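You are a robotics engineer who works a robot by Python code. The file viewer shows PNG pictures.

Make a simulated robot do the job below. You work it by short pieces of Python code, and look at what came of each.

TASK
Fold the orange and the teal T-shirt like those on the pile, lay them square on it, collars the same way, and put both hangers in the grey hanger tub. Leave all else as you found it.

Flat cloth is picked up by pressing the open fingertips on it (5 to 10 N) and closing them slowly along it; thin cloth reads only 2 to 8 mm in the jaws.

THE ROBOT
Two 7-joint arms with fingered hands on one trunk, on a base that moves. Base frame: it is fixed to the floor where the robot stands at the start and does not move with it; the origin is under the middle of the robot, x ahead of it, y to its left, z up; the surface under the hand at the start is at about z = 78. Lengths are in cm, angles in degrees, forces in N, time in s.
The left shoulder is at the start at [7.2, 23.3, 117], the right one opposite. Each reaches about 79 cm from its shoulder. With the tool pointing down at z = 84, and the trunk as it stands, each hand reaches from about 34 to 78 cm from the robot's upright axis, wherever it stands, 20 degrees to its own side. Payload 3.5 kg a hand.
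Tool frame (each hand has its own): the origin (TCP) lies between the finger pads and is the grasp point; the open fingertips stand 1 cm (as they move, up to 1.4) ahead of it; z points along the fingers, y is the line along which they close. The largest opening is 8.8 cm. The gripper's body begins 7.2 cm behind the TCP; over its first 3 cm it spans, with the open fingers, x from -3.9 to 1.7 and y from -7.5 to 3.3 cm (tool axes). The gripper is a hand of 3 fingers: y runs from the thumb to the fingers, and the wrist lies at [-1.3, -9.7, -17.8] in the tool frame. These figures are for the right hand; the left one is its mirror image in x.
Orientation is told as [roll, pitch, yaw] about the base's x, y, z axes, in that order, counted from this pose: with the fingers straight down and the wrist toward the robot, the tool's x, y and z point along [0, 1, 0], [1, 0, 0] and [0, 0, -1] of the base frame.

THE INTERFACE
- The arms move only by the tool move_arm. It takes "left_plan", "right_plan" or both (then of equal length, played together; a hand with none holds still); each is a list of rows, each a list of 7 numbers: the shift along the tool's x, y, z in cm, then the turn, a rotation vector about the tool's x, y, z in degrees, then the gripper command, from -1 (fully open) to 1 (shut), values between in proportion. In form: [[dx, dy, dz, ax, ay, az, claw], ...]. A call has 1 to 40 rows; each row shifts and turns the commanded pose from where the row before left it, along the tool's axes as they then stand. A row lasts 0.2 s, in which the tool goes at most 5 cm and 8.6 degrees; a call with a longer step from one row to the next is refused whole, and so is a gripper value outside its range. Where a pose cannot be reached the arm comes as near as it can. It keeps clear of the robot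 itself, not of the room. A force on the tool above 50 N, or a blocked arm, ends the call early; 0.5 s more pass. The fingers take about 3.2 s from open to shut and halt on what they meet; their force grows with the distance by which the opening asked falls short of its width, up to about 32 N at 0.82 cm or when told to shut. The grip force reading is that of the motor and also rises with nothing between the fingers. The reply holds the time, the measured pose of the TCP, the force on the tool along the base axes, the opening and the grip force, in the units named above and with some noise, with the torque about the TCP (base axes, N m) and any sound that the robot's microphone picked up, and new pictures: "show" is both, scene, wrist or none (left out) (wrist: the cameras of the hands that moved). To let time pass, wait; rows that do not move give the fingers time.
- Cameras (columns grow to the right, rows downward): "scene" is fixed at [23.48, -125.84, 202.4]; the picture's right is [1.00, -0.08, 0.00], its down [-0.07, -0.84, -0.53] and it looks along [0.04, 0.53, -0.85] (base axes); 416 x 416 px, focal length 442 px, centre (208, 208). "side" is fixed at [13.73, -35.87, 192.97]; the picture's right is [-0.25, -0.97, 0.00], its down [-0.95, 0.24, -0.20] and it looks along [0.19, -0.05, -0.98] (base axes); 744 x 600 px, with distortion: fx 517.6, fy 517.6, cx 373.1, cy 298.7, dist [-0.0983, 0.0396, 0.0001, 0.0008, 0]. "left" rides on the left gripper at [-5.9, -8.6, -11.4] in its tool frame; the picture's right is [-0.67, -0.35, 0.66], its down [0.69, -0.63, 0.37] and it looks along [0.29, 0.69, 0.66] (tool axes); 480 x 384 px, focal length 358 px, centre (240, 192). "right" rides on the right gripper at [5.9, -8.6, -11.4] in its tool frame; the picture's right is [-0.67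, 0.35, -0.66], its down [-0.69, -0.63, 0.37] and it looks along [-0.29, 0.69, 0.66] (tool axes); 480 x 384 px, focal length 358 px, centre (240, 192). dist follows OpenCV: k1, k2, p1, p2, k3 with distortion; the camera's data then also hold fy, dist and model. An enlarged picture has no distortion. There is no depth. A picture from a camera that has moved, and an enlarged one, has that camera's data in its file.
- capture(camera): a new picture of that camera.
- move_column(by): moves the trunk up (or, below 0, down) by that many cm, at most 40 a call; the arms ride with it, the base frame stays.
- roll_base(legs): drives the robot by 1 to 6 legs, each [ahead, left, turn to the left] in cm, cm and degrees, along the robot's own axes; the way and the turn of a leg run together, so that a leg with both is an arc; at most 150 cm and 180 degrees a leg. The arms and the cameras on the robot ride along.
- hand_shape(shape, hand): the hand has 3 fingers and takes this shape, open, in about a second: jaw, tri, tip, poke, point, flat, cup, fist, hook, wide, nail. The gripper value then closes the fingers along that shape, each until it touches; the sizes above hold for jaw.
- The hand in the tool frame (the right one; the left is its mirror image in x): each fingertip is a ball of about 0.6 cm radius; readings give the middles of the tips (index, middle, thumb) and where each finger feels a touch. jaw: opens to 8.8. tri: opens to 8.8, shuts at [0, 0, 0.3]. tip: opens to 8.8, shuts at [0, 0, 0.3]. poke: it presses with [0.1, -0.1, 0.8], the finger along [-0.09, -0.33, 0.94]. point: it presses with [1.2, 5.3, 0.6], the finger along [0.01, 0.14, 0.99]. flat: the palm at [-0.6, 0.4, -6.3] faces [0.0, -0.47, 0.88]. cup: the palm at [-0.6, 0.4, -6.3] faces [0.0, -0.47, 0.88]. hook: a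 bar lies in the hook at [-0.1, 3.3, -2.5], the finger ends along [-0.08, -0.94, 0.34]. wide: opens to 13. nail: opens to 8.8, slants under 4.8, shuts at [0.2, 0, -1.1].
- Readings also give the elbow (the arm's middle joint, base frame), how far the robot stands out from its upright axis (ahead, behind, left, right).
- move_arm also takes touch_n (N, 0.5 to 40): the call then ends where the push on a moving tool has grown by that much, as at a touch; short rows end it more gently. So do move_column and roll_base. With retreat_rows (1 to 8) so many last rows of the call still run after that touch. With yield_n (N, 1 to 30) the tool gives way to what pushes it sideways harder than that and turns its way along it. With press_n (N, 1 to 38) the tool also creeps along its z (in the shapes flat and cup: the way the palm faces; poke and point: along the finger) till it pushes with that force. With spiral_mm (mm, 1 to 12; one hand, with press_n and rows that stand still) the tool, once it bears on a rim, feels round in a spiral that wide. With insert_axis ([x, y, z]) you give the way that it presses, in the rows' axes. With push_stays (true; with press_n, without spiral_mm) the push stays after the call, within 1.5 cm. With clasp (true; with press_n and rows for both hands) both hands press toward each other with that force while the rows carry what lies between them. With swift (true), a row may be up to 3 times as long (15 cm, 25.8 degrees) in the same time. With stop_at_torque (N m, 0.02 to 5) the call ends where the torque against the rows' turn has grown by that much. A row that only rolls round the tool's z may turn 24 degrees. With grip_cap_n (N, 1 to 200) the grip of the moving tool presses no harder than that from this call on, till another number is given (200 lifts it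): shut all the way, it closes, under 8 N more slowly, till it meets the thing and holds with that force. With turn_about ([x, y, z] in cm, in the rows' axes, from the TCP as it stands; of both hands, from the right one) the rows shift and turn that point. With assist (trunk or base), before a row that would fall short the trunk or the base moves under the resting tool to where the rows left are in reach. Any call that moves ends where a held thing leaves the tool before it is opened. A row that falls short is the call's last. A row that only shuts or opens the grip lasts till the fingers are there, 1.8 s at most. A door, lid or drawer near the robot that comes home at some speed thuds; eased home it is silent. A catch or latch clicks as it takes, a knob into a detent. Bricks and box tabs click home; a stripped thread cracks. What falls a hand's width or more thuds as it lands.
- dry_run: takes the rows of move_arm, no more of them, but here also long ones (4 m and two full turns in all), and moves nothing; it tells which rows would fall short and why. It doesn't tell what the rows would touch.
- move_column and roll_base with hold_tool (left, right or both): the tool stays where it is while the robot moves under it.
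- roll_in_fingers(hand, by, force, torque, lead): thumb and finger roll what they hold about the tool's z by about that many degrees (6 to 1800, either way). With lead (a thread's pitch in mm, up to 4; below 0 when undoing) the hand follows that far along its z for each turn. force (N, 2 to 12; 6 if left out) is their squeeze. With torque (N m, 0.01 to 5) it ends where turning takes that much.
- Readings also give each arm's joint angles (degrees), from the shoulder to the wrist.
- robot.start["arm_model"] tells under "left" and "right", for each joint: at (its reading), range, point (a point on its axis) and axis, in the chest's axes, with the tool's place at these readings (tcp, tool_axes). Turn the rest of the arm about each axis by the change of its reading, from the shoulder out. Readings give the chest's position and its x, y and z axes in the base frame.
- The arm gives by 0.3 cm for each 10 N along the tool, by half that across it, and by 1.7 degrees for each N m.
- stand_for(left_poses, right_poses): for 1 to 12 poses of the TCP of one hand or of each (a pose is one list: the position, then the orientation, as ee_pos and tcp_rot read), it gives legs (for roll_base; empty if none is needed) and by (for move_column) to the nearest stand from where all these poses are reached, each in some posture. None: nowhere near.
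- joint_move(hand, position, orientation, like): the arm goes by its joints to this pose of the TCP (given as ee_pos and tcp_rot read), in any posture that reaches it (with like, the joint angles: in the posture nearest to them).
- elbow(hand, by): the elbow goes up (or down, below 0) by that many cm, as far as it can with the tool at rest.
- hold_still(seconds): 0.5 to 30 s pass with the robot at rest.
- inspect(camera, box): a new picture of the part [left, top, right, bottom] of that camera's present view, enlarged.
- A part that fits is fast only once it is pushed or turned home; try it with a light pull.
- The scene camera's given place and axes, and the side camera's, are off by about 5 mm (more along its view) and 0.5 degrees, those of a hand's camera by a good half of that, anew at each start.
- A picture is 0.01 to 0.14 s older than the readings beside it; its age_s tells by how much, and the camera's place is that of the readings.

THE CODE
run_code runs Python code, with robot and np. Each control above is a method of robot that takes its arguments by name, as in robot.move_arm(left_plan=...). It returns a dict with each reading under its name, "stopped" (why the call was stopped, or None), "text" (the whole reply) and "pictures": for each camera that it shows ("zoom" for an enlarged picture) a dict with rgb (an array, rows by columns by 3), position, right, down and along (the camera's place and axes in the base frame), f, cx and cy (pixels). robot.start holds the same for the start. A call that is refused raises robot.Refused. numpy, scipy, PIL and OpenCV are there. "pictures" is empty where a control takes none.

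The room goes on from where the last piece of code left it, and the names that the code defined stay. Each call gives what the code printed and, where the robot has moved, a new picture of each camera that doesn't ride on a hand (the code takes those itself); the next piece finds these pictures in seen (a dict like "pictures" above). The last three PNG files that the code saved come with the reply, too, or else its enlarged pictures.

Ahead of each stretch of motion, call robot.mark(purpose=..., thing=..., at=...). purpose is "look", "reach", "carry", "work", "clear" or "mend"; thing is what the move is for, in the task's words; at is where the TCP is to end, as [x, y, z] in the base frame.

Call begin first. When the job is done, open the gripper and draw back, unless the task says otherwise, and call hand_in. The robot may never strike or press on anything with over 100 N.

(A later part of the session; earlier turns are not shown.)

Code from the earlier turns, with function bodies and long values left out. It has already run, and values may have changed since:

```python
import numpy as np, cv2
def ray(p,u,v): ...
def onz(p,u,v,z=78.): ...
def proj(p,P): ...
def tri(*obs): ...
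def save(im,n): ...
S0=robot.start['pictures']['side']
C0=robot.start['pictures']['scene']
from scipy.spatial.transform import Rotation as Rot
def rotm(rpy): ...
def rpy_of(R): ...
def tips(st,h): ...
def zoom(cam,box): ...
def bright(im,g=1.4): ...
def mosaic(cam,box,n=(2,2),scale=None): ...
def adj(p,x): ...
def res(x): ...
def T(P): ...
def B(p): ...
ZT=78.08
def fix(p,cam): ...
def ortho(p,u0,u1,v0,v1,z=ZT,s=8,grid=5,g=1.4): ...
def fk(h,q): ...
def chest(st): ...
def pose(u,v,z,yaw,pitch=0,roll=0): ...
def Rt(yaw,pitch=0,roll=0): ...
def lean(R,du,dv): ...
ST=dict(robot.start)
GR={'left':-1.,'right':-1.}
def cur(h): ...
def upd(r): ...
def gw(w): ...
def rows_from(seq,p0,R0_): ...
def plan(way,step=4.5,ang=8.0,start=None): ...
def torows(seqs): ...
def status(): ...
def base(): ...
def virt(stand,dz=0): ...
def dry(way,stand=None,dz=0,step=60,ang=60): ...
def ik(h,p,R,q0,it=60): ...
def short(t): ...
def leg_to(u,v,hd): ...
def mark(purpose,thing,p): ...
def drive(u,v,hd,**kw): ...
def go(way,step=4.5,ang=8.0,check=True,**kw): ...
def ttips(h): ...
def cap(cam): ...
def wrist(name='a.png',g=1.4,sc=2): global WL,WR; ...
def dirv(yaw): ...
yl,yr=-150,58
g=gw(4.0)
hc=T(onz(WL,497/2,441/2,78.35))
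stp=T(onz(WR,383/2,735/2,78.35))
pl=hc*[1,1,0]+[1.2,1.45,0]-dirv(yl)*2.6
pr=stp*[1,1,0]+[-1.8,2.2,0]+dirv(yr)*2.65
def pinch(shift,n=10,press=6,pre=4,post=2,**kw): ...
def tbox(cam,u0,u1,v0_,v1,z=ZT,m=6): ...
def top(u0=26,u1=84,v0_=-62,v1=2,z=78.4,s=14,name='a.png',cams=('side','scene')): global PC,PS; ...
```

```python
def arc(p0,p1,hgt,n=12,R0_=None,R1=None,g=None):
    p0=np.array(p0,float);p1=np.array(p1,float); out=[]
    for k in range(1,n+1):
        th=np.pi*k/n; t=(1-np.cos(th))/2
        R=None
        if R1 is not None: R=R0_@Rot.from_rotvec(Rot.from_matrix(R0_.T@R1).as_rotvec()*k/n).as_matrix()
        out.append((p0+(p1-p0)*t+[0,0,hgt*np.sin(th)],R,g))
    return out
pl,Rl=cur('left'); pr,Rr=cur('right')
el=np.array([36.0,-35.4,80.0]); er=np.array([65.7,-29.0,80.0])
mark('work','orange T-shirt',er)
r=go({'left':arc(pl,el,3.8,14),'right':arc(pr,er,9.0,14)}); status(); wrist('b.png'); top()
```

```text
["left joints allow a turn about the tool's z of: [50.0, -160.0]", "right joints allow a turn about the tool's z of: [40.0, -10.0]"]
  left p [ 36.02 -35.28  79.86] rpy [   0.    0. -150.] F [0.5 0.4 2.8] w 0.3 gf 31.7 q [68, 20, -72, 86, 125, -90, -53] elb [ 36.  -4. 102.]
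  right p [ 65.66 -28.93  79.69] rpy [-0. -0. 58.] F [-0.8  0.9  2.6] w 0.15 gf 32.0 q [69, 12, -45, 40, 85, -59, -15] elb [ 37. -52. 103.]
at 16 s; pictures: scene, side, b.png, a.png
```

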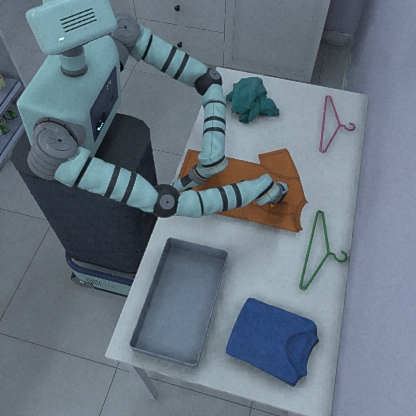

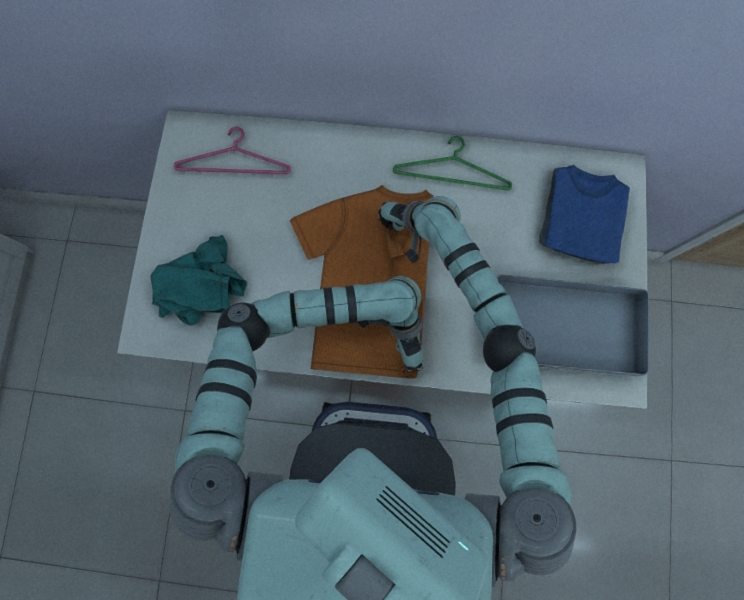

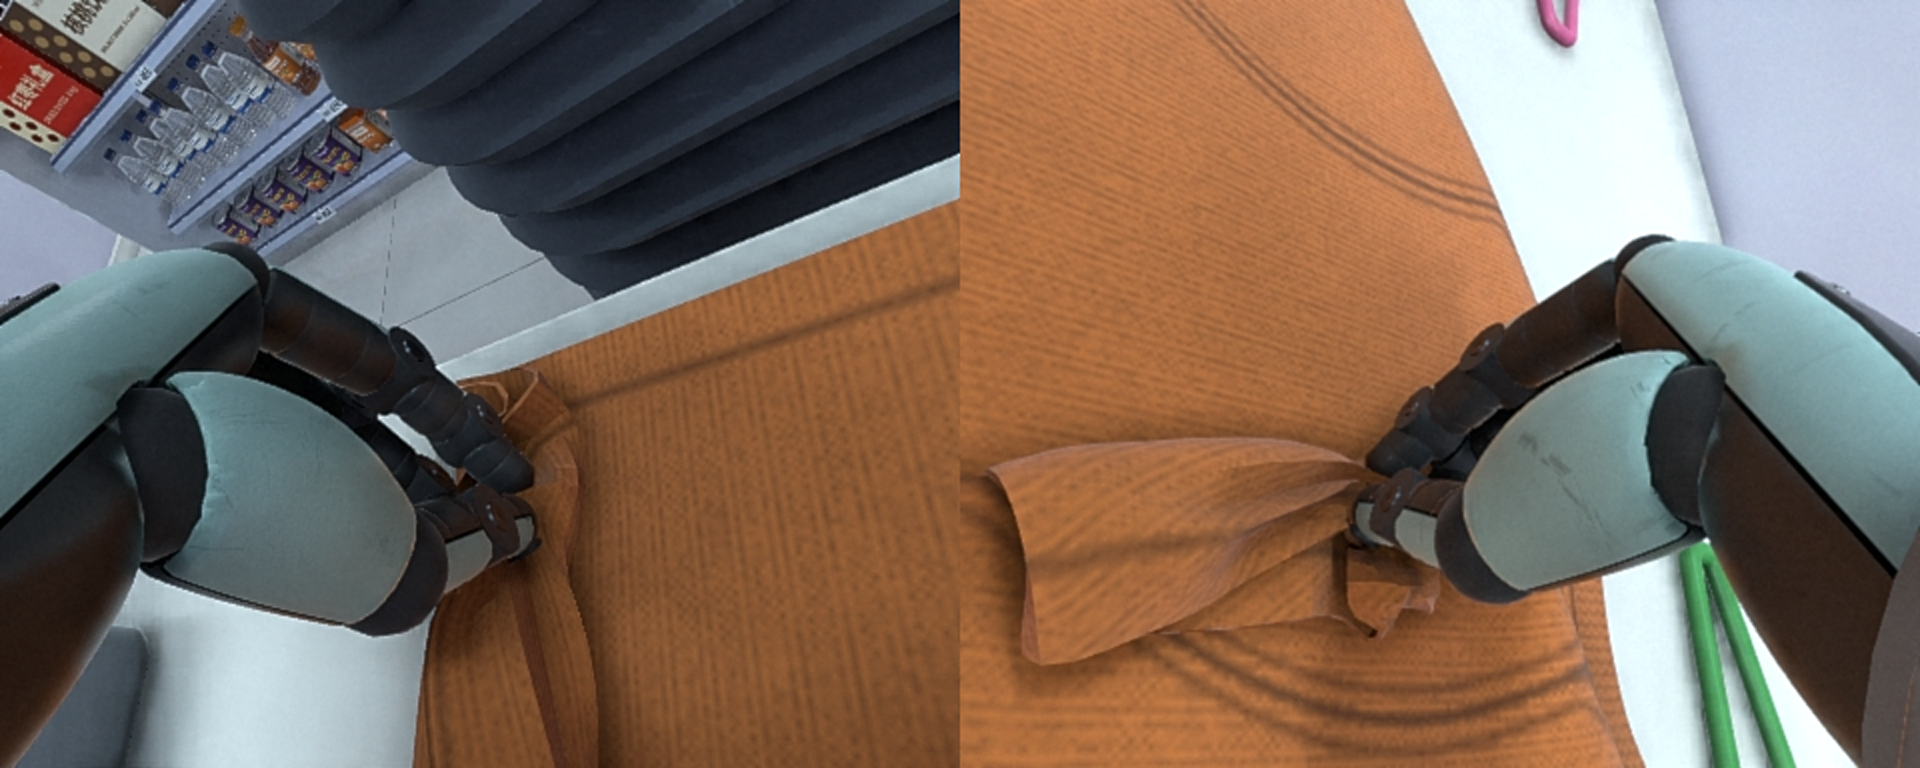

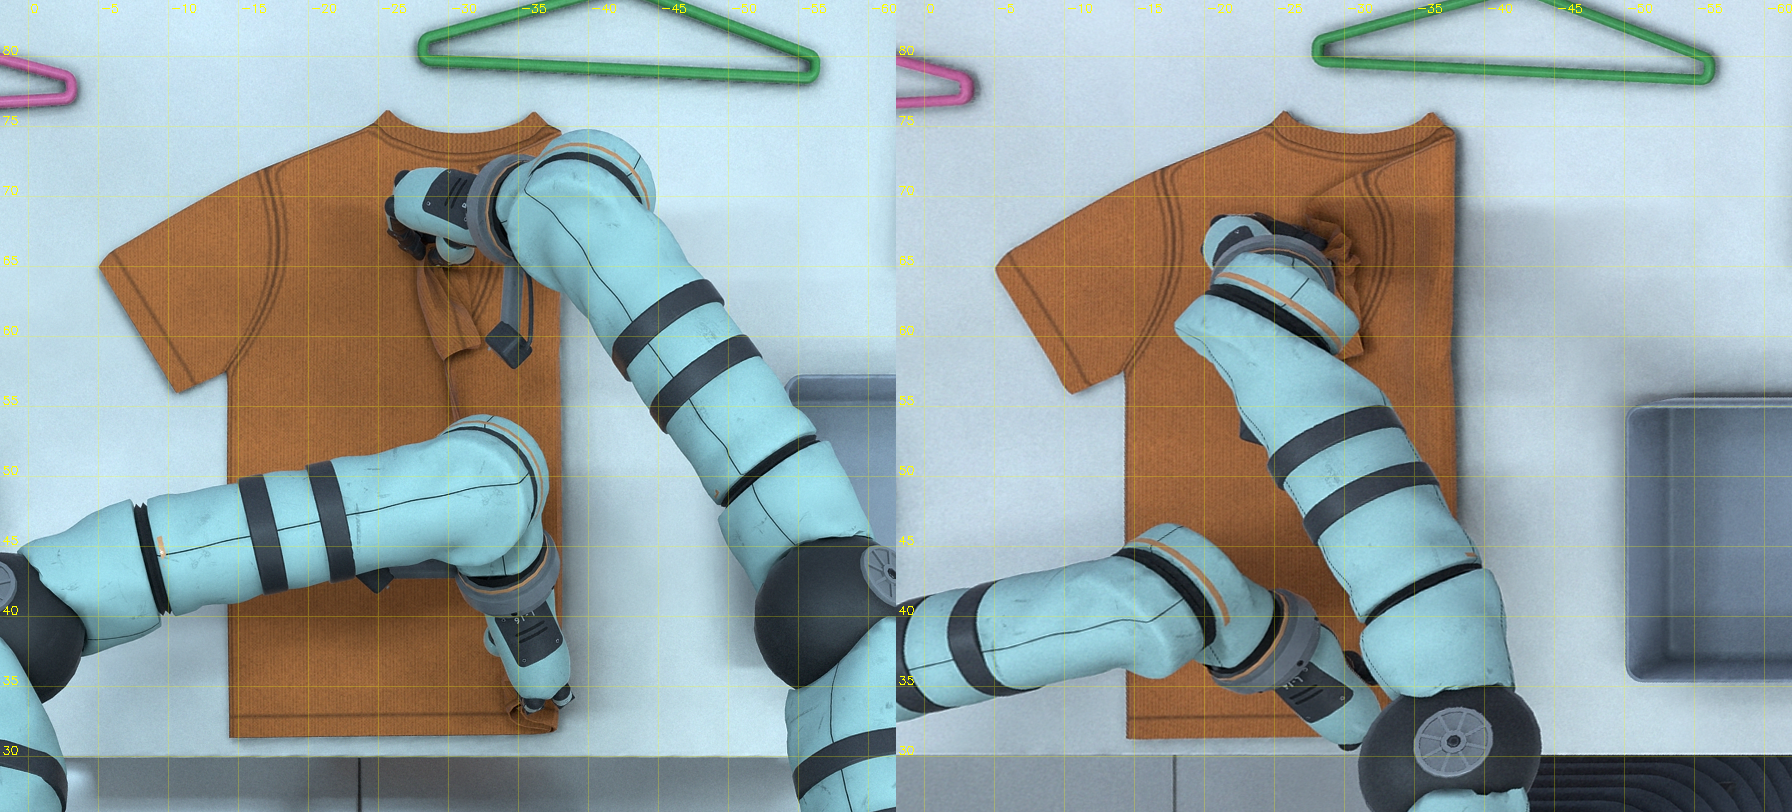

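```python
el=np.array([35.7,-37.4,80.3]); er=np.array([65.7,-31.7,80.3])
mark('work','orange T-shirt',er)
r=go({'left':[([35.8,-37.0,81.3],None,None,3),(el,None,None,2)],'right':[([65.7,-31.2,82.0],None,None,3),(er,None,None,2)]}); status(); wrist('b.png'); top()
```

```text
["left joints allow a turn about the tool's z of: [60.0, -160.0]", "right joints allow a turn about the tool's z of: [50.0, -10.0]"]
  left p [ 35.77 -37.42  80.24] rpy [   0.    0. -150.] F [-0.6  0.3  0.7] w 0.3 gf 32.2 q [69, 17, -72, 83, 125, -90, -52] elb [ 36.  -6. 102.]
  right p [ 65.72 -31.72  80.27] rpy [-0. -0. 58.] F [-0.6 -0.3  0.6] w 0.15 gf 31.9 q [67, 17, -44, 46, 86, -62, -14] elb [ 36. -55. 102.]
at 18 s; pictures: scene, side, b.png, a.png
```

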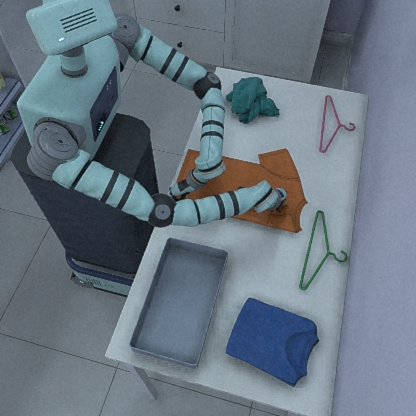

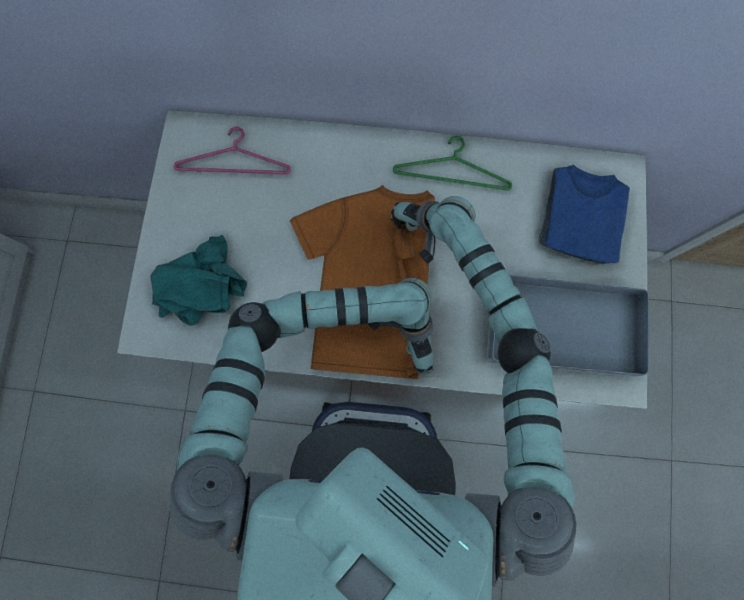

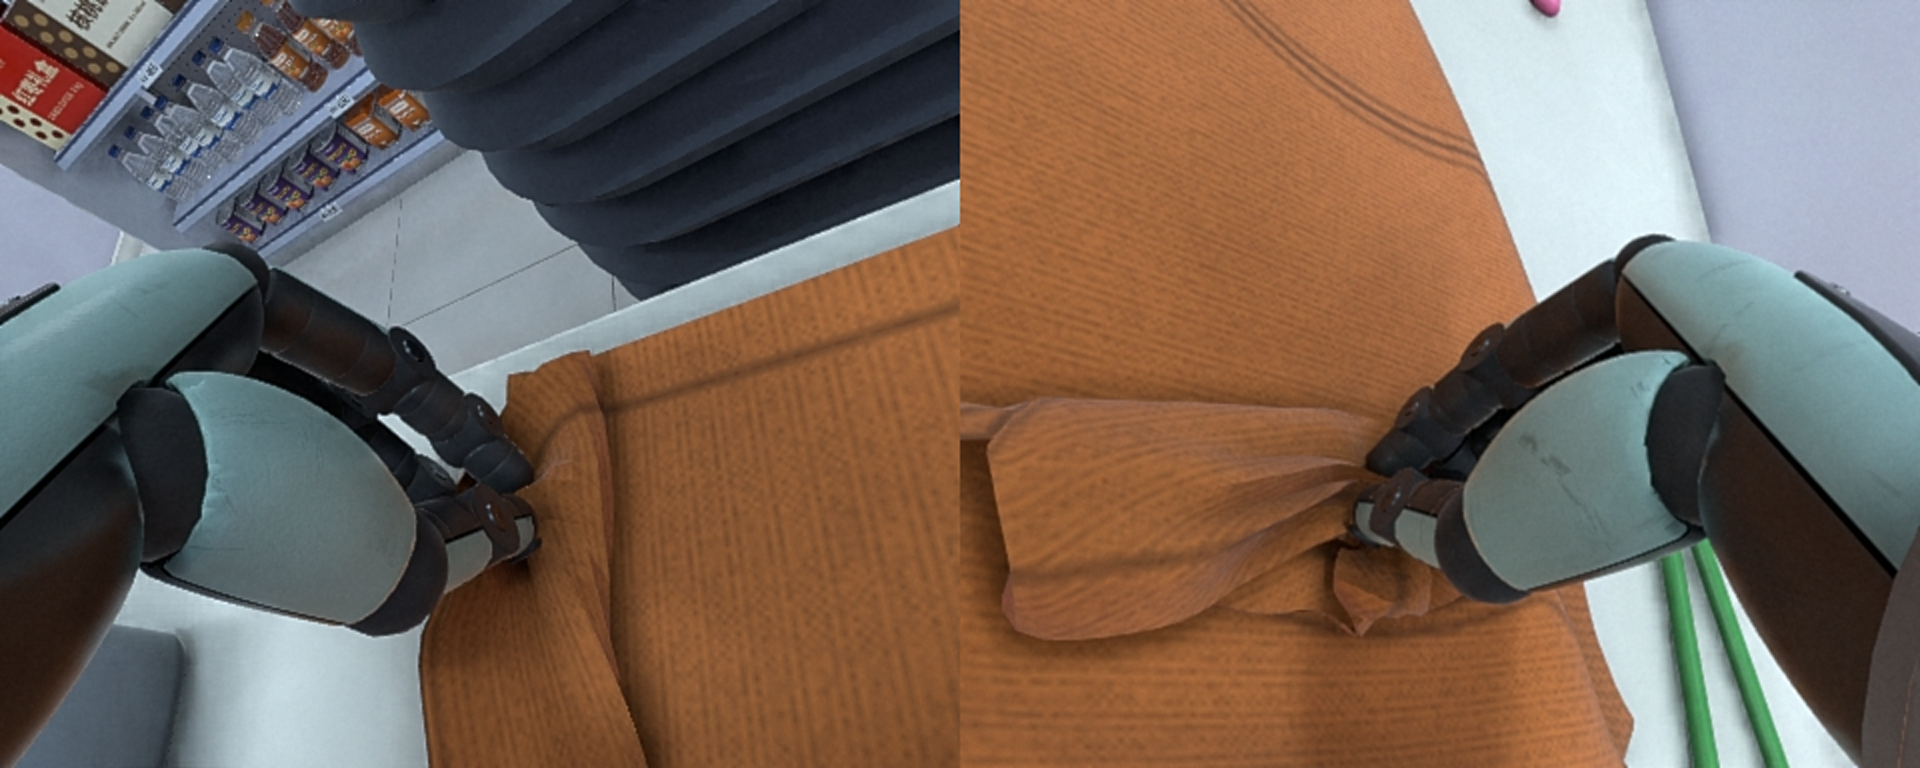

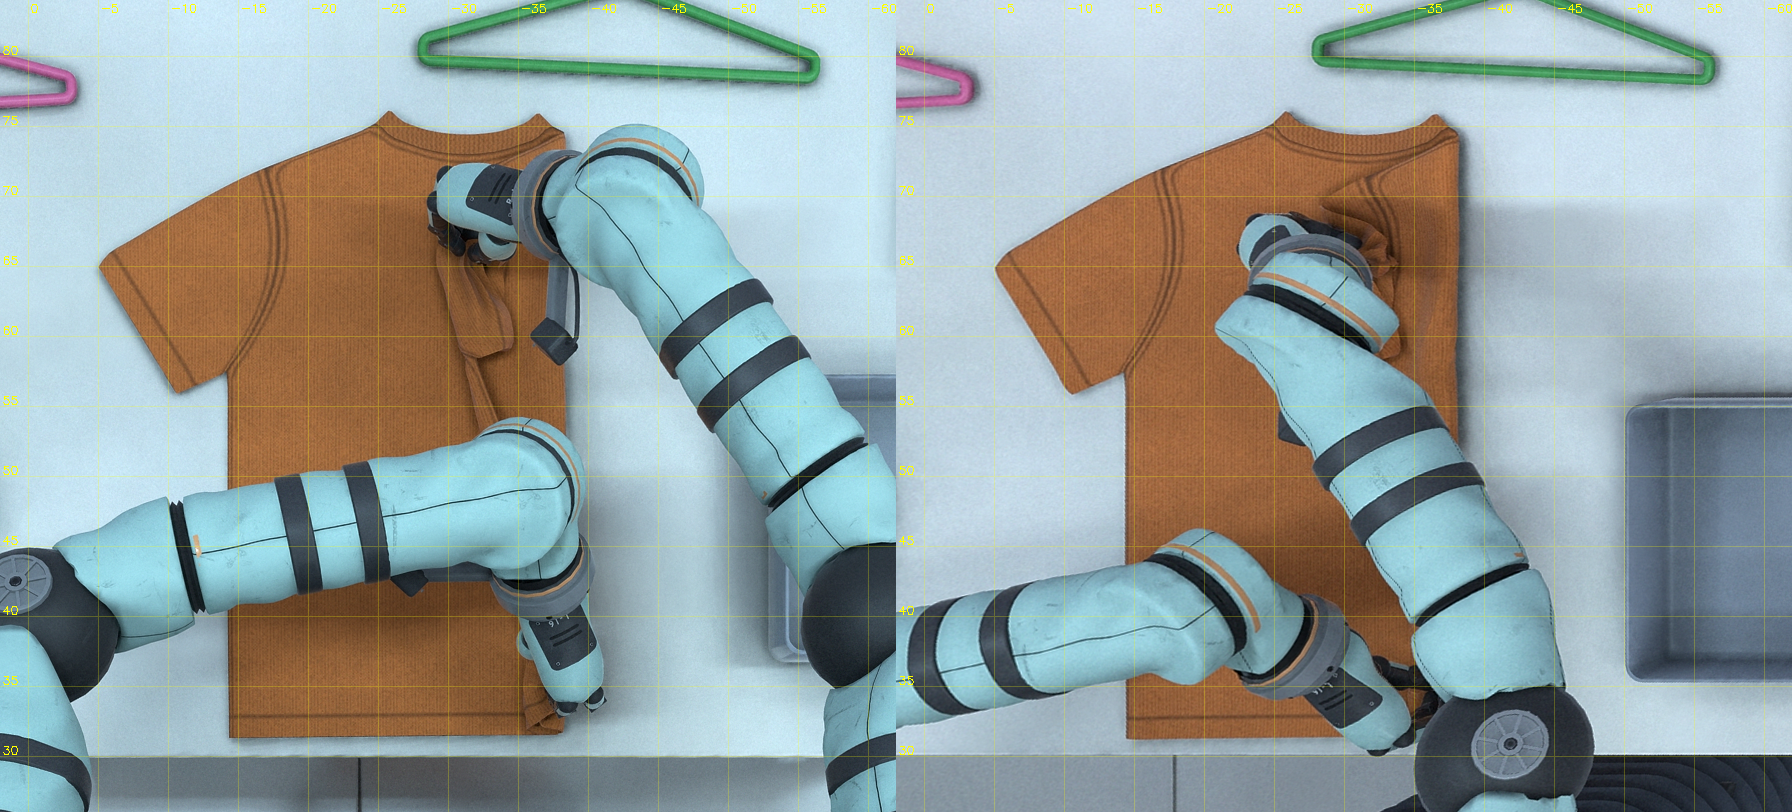

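```python
mark('work','orange T-shirt',[65,-21,83])
r=go({'left':[([35.4,-35.5,80.7],None,None,3),([35.2,-35.3,80.3],None,gw(2.2),4),([33.6,-31.5,80.0],None,None,4),([32.8,-28.5,80.1],None,None,3),([34,-26,85],None,None,2)],
      'right':[([65.7,-29.2,80.7],None,None,3),([66.0,-28.2,80.3],None,gw(2.5),4),([65.3,-24.3,80.1],None,None,4),([64.5,-21,80.1],None,None,3),([62,-21,86],None,None,2)]}); status(); wrist('b.png'); top()
```

```text
["left joints allow a turn about the tool's z of: [190.0, -180.0]", "right joints allow a turn about the tool's z of: [50.0, -20.0]"]
  left p [ 34.06 -26.09  84.91] rpy [   0.    0. -150.] F [-1.6  1.1  0.8] w 2.26 gf 0.0 q [67, 40, -70, 108, 131, -91, -48] elb [ 35.   5. 105.]
  right p [ 61.96 -21.02  86.  ] rpy [-0. -0. 58.] F [1.8 0.  0.1] w 2.29 gf 0.0 q [76, 12, -56, 54, 83, -62, 9] elb [ 38. -51. 106.]
at 22 s; pictures: scene, side, b.png, a.png
```

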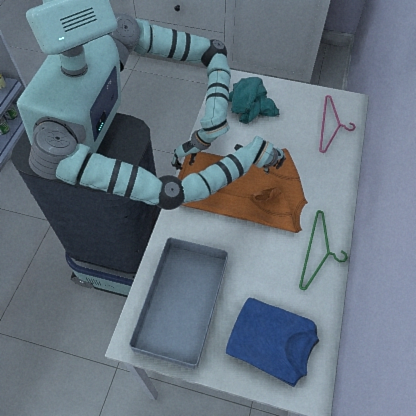

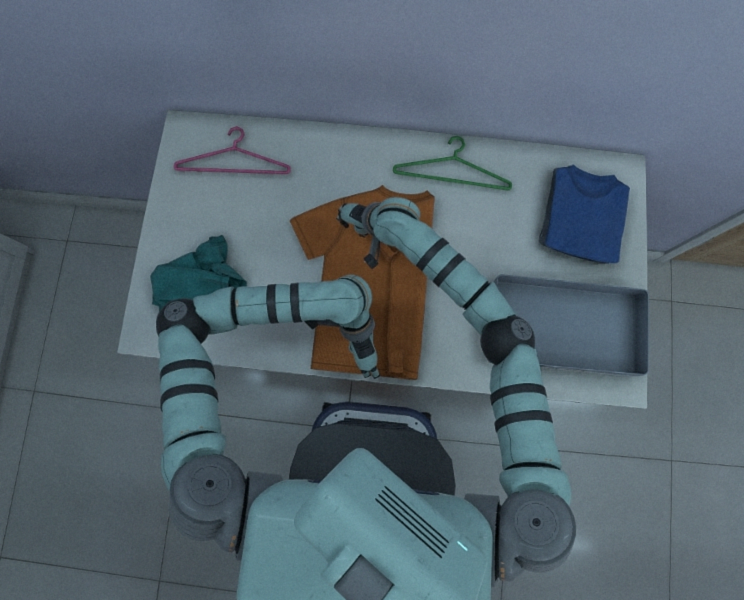

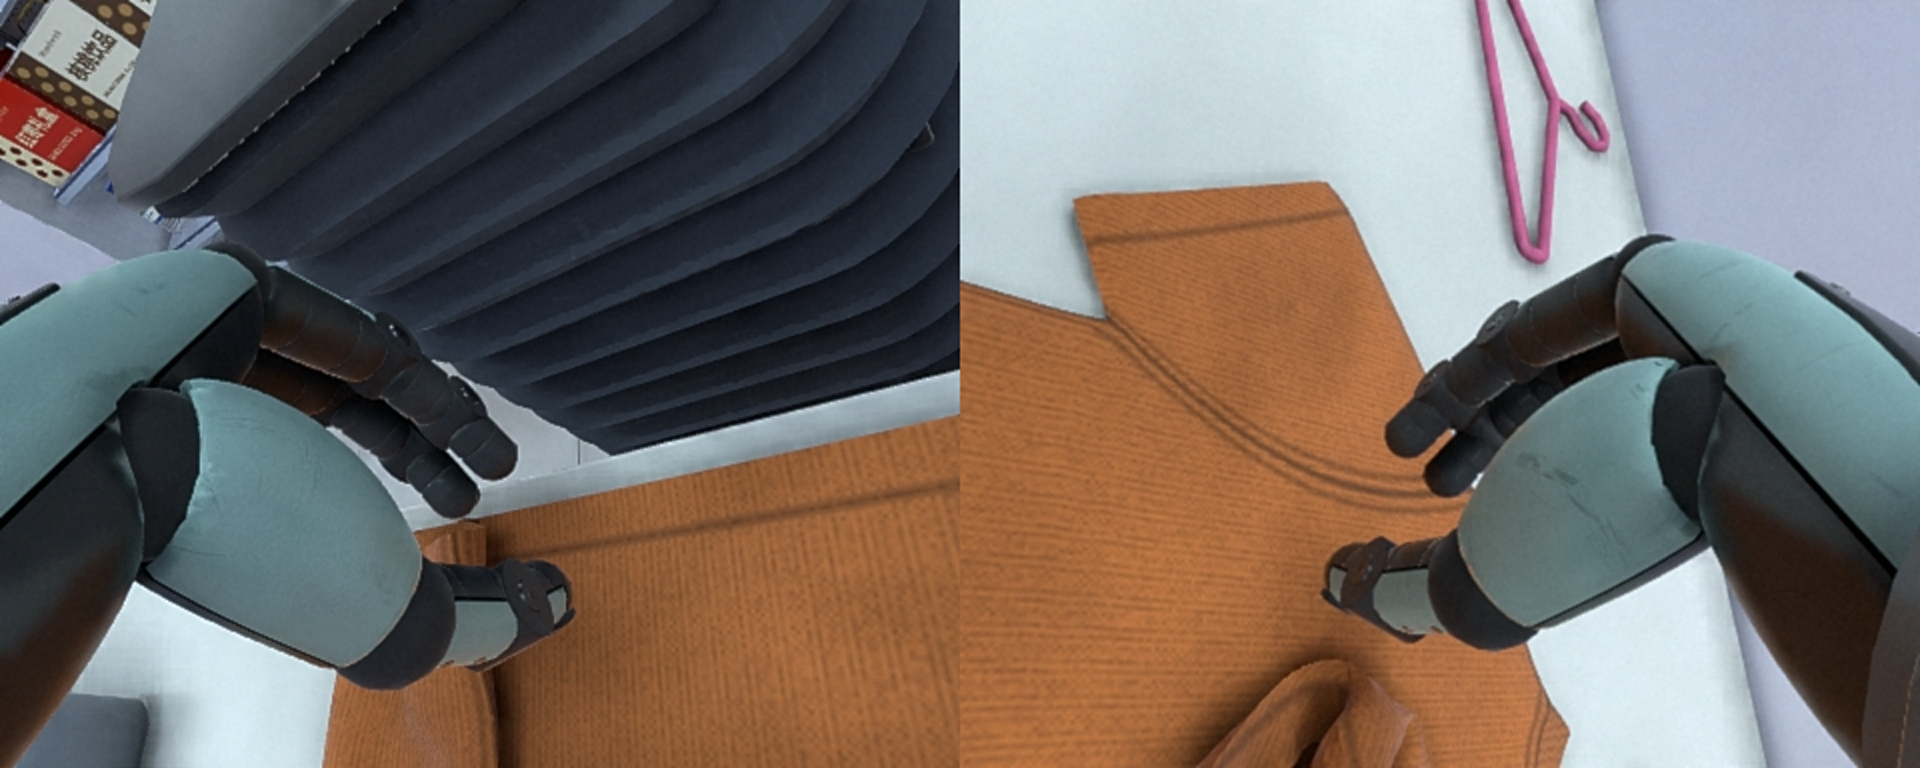

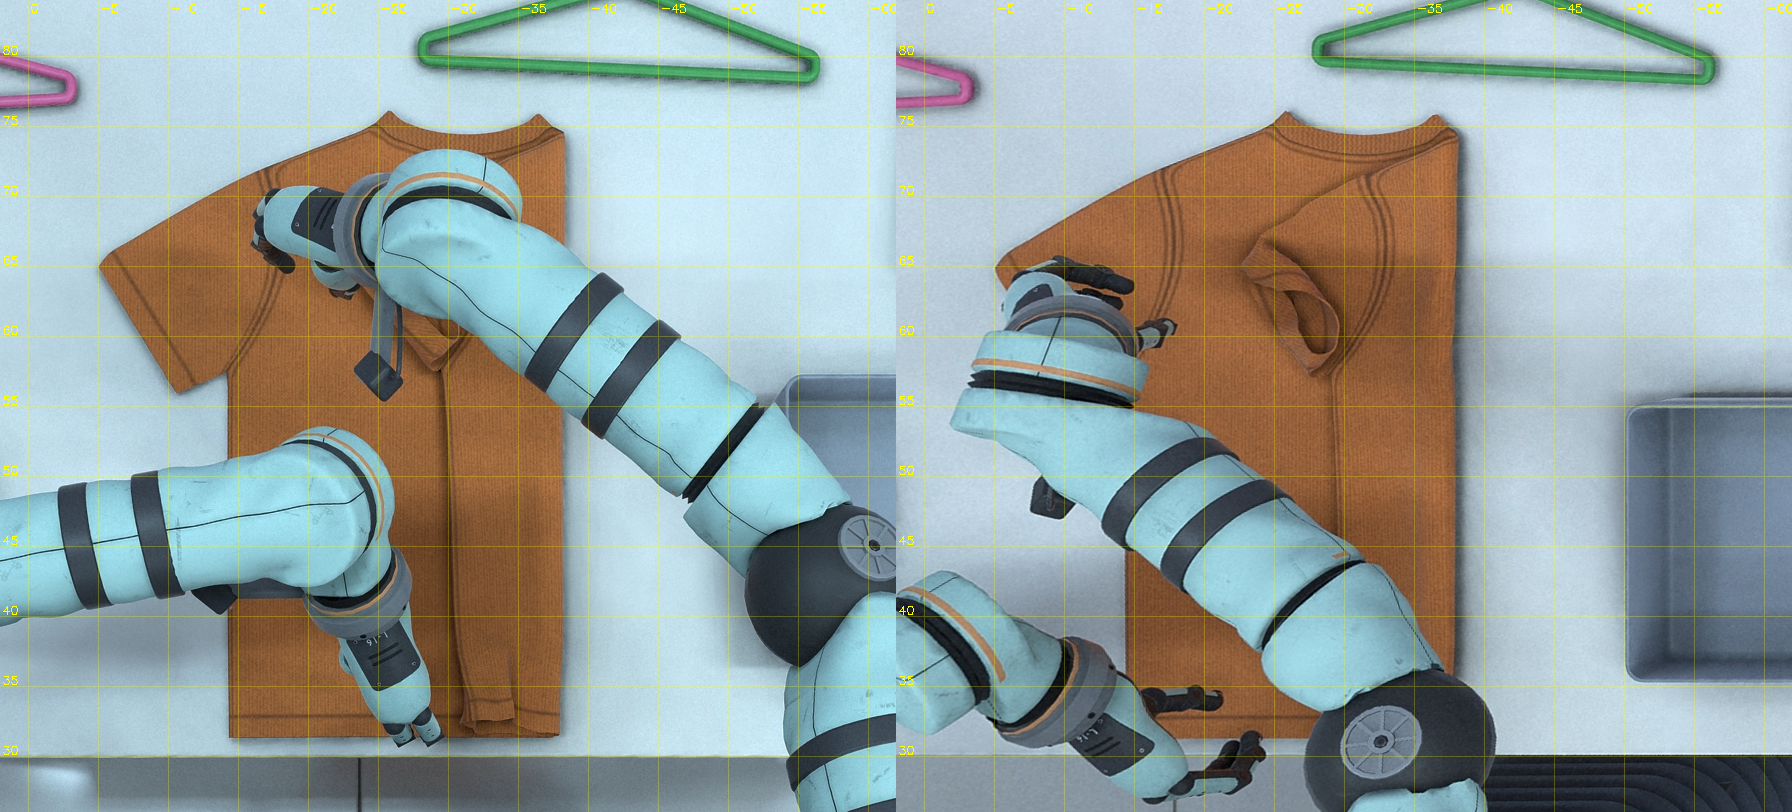

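```python
zc=fix(zoom('scene',tbox('scene',54,72,-36,-18)),'scene'); zs=fix(zoom('side',tbox('side',54,72,-36,-18)),'side')
a=cv2.resize(bright(zc['rgb'],1.5),(832,832),interpolation=cv2.INTER_CUBIC); save(a,'a.png'); save(bright(zs['rgb'],1.7),'b.png')
```

```text
at 22 s; pictures: a.png, b.png
```

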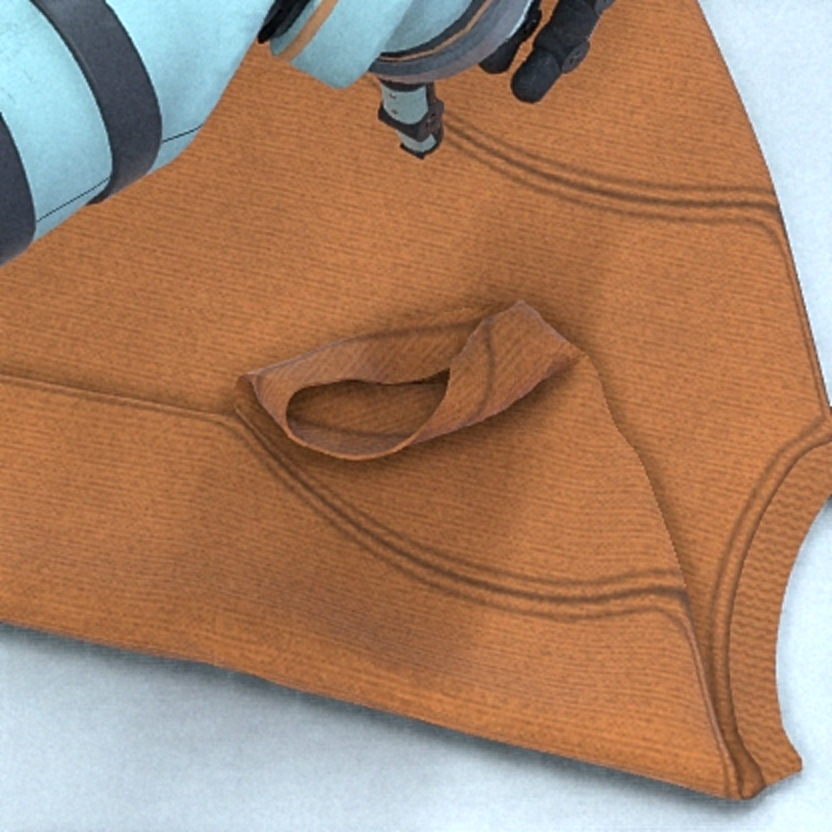

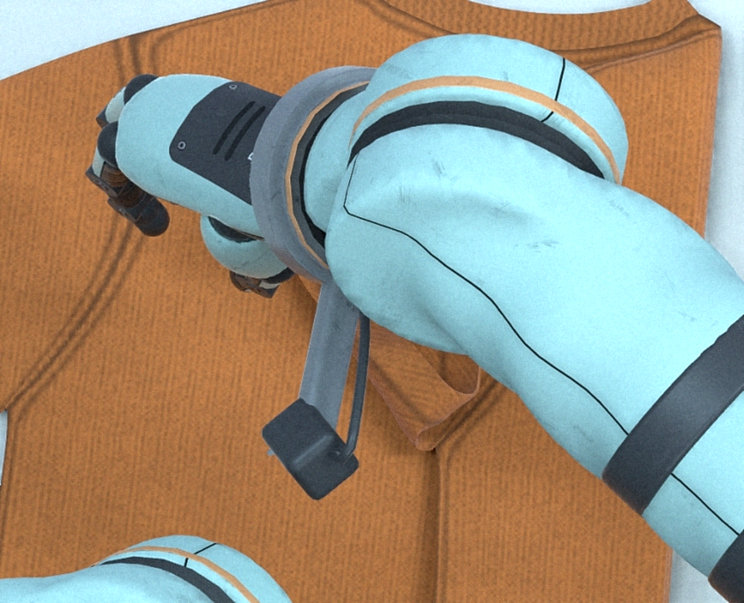

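```python
g3=gw(3.0)
pl=np.array([62.25,-8.2,0]); pr=np.array([34.2,-15.5,0])
mark('work','orange T-shirt',[58.5,-22.3,80.2])
r=go({'left':[([37,-16,88],Rt(-128),g3),([39,-12,89],Rt(-118),g3),([45,-3,89],Rt(-95),g3)],
      'right':[([64.3,-30.5,85],Rt(38),g3),([64.5,-32,80.4],Rt(32),g3,2),([58.5,-22.3,80.2],Rt(36),g3,7)]})
mark('reach','orange T-shirt',pl+[0,0,79])
r=go({'left':[([52,-2,88],Rt(-80),g3),([59,-5,86],Rt(-66),g3),(pl+[0,0,81],Rt(-58),g3)],
      'right':[([52,-22,86],Rt(70),g3),([42,-20,87],Rt(130),g3),(pr+[0,0,81],Rt(180),g3)]})
status(); print(ttips('left'),ttips('right')); wrist('b.png'); top()
```

```text
["left joints allow a turn about the tool's z of: [200.0, -140.0]", "right joints allow a turn about the tool's z of: [80.0, -60.0]"]
   ["left joints allow a turn about the tool's z of: [40.0, -20.0]", "right joints allow a turn about the tool's z of: [180.0, -20.0]"]
  left p [62.4  -8.11 81.15] rpy [  0.  -0. -58.] F [-0.6  1.5  0.2] w 2.96 gf 0.0 q [63, 51, -62, 67, 116, -54, -29] elb [ 32.  11. 106.]
  right p [ 34.21 -15.62  80.91] rpy [  -0.    0. -180.] F [0.7 1.2 0.2] w 2.85 gf 0.1 q [79, -6, -74, 55, 138, -111, -70] elb [ 34. -41. 104.]
[[ 63.1  -10.18  80.85]
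 [ 64.28  -9.39  80.87]
 [ 61.3   -6.29  80.95]] [[ 32.18 -16.14  80.58]
 [ 32.13 -14.76  80.52]
 [ 36.38 -15.62  80.68]]
at 30 s; pictures: scene, side, b.png, a.png
```

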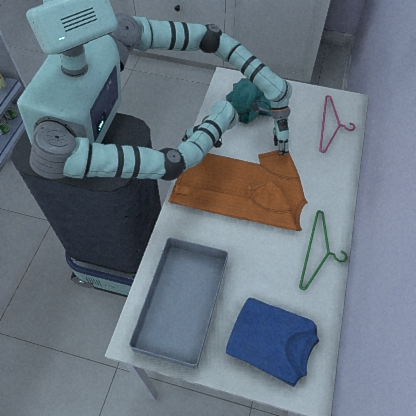

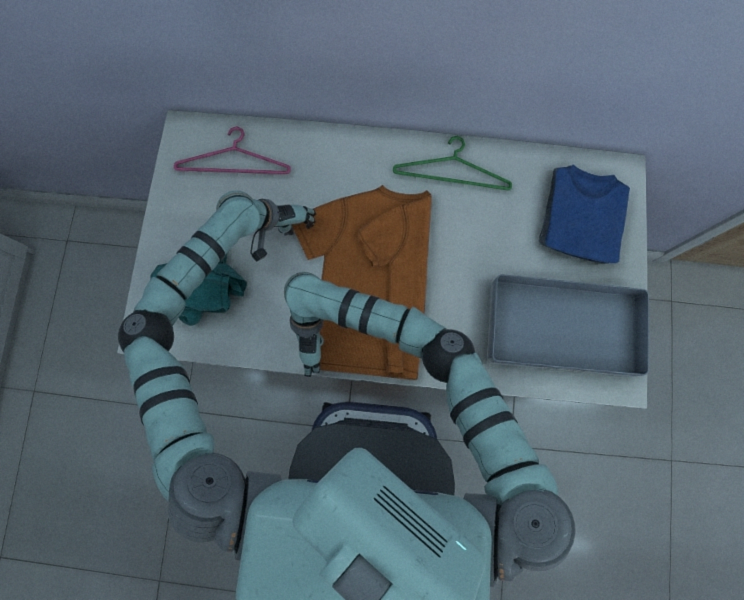

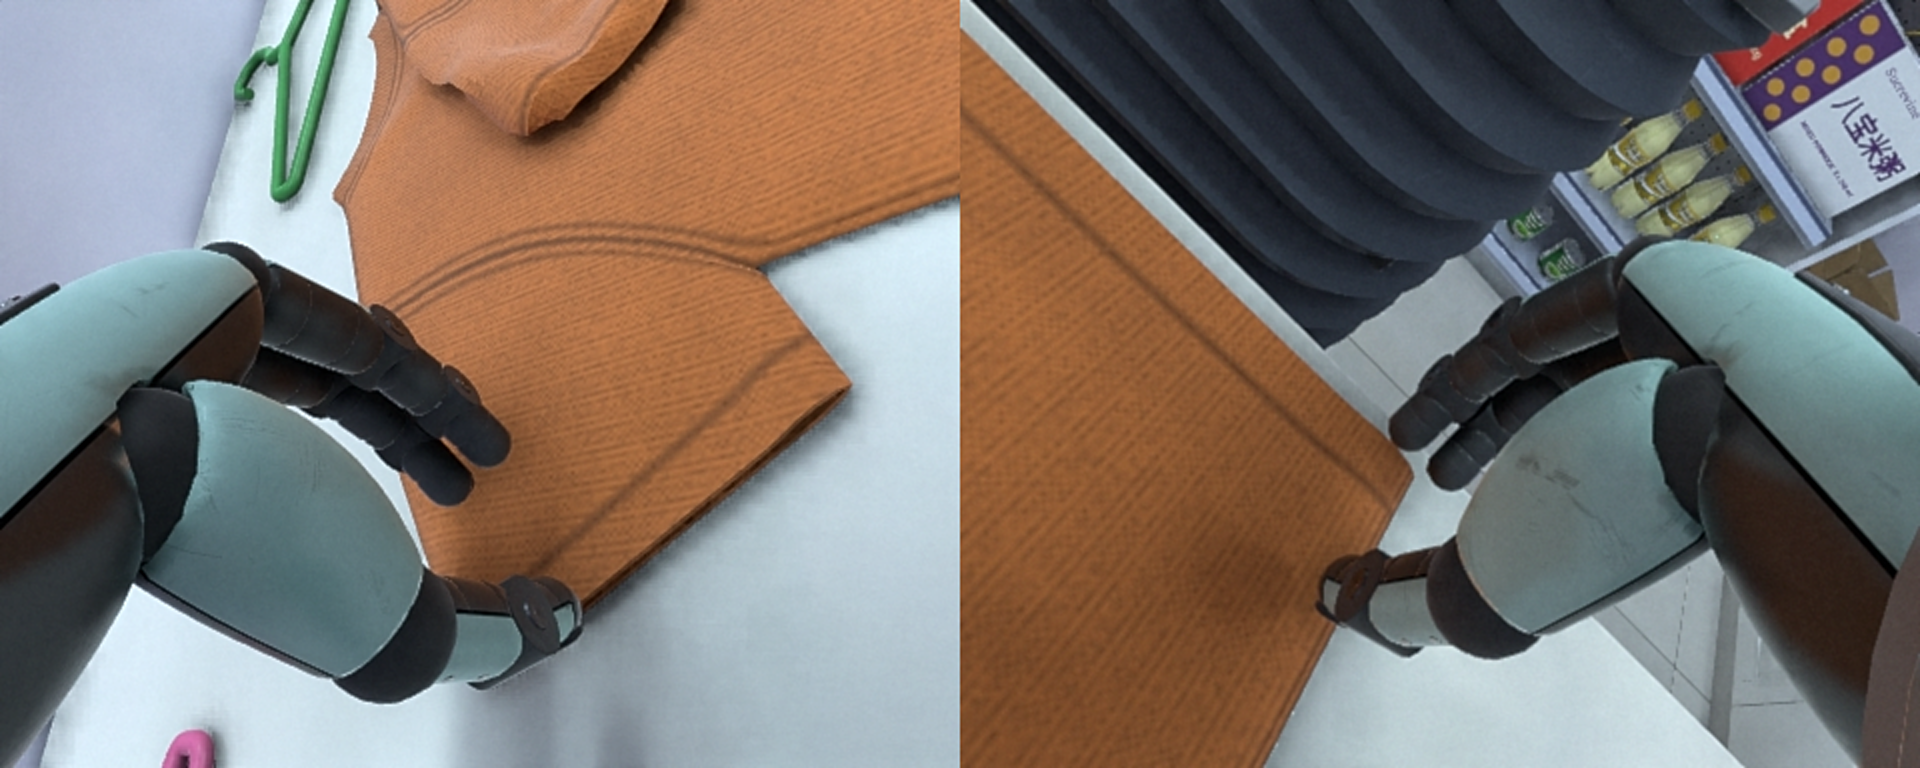

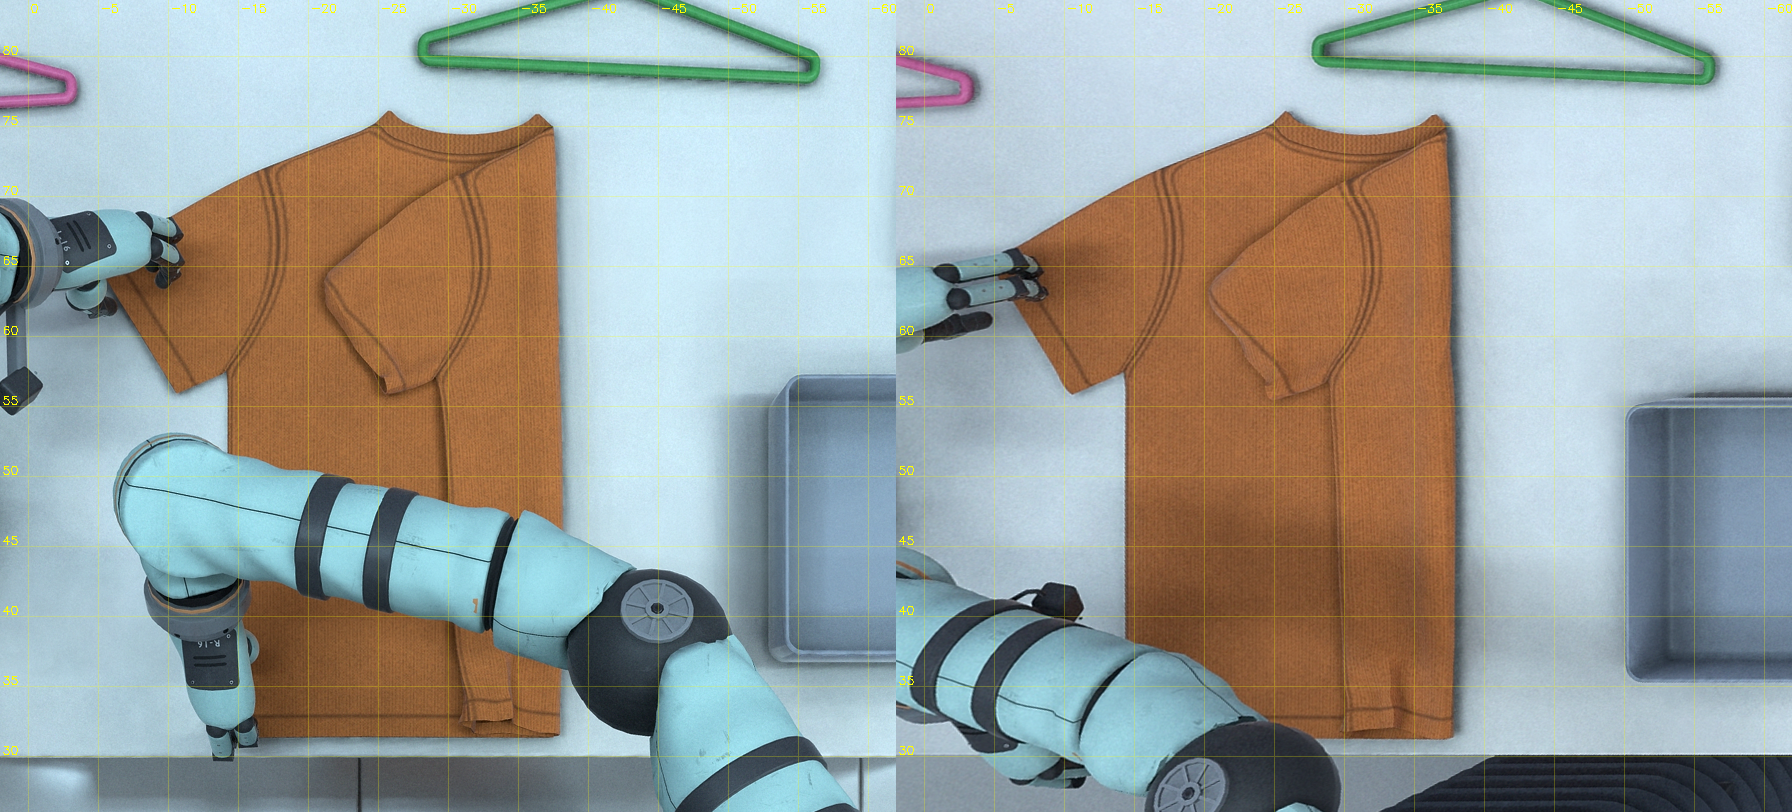

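```python
print(T(onz(WR,(1413-960)/2,478/2,78.35)),T(onz(WL,851/2,384/2,78.35)),T(onz(WL,590/2,598/2,78.4)))
r=go({'left':[(pl+[0,0,79.3],None,None,2)],'right':[(pr+[0,0,79.3],None,None,2)]})
mark('work','orange T-shirt',pl+[0,0,79])
r=pinch({'left':1.4,'right':-1.2},n=8,pre=3); status(); print(ttips('left'),ttips('right')); wrist('b.png'); top()
```

```text
[ 31.33 -14.85  78.35] [ 56.05 -10.6   78.35] [62.18 -6.82 78.4 ]
   ["left joints allow a turn about the tool's z of: [30.0, -20.0]", "right joints allow a turn about the tool's z of: [180.0, -10.0]"]
['t: 34.1', "left joints allow a turn about the tool's z of: [30.0, -20.0]", "right joints allow a turn about the tool's z of: [180.0, -10.0]"] None
  left p [63.   -9.5  78.98] rpy [  0.  -0. -58.] F [-1.3  0.9  6.1] w 0.37 gf 31.8 q [62, 46, -62, 62, 115, -53, -32] elb [ 33.   9. 105.]
  right p [ 35.4  -15.51  79.1 ] rpy [  -0.    0. -180.] F [-0.3  1.4  7.6] w 0.11 gf 32.2 q [80, -9, -77, 46, 140, -110, -77] elb [ 34. -40. 104.]
[[ 62.73 -10.25  78.79]
 [ 64.33  -9.43  78.8 ]
 [ 63.36  -9.84  79.31]] [[ 34.63 -16.09  78.88]
 [ 35.11 -14.38  79.  ]
 [ 35.41 -15.52  79.17]]
at 35 s; pictures: scene, side, b.png, a.png
```

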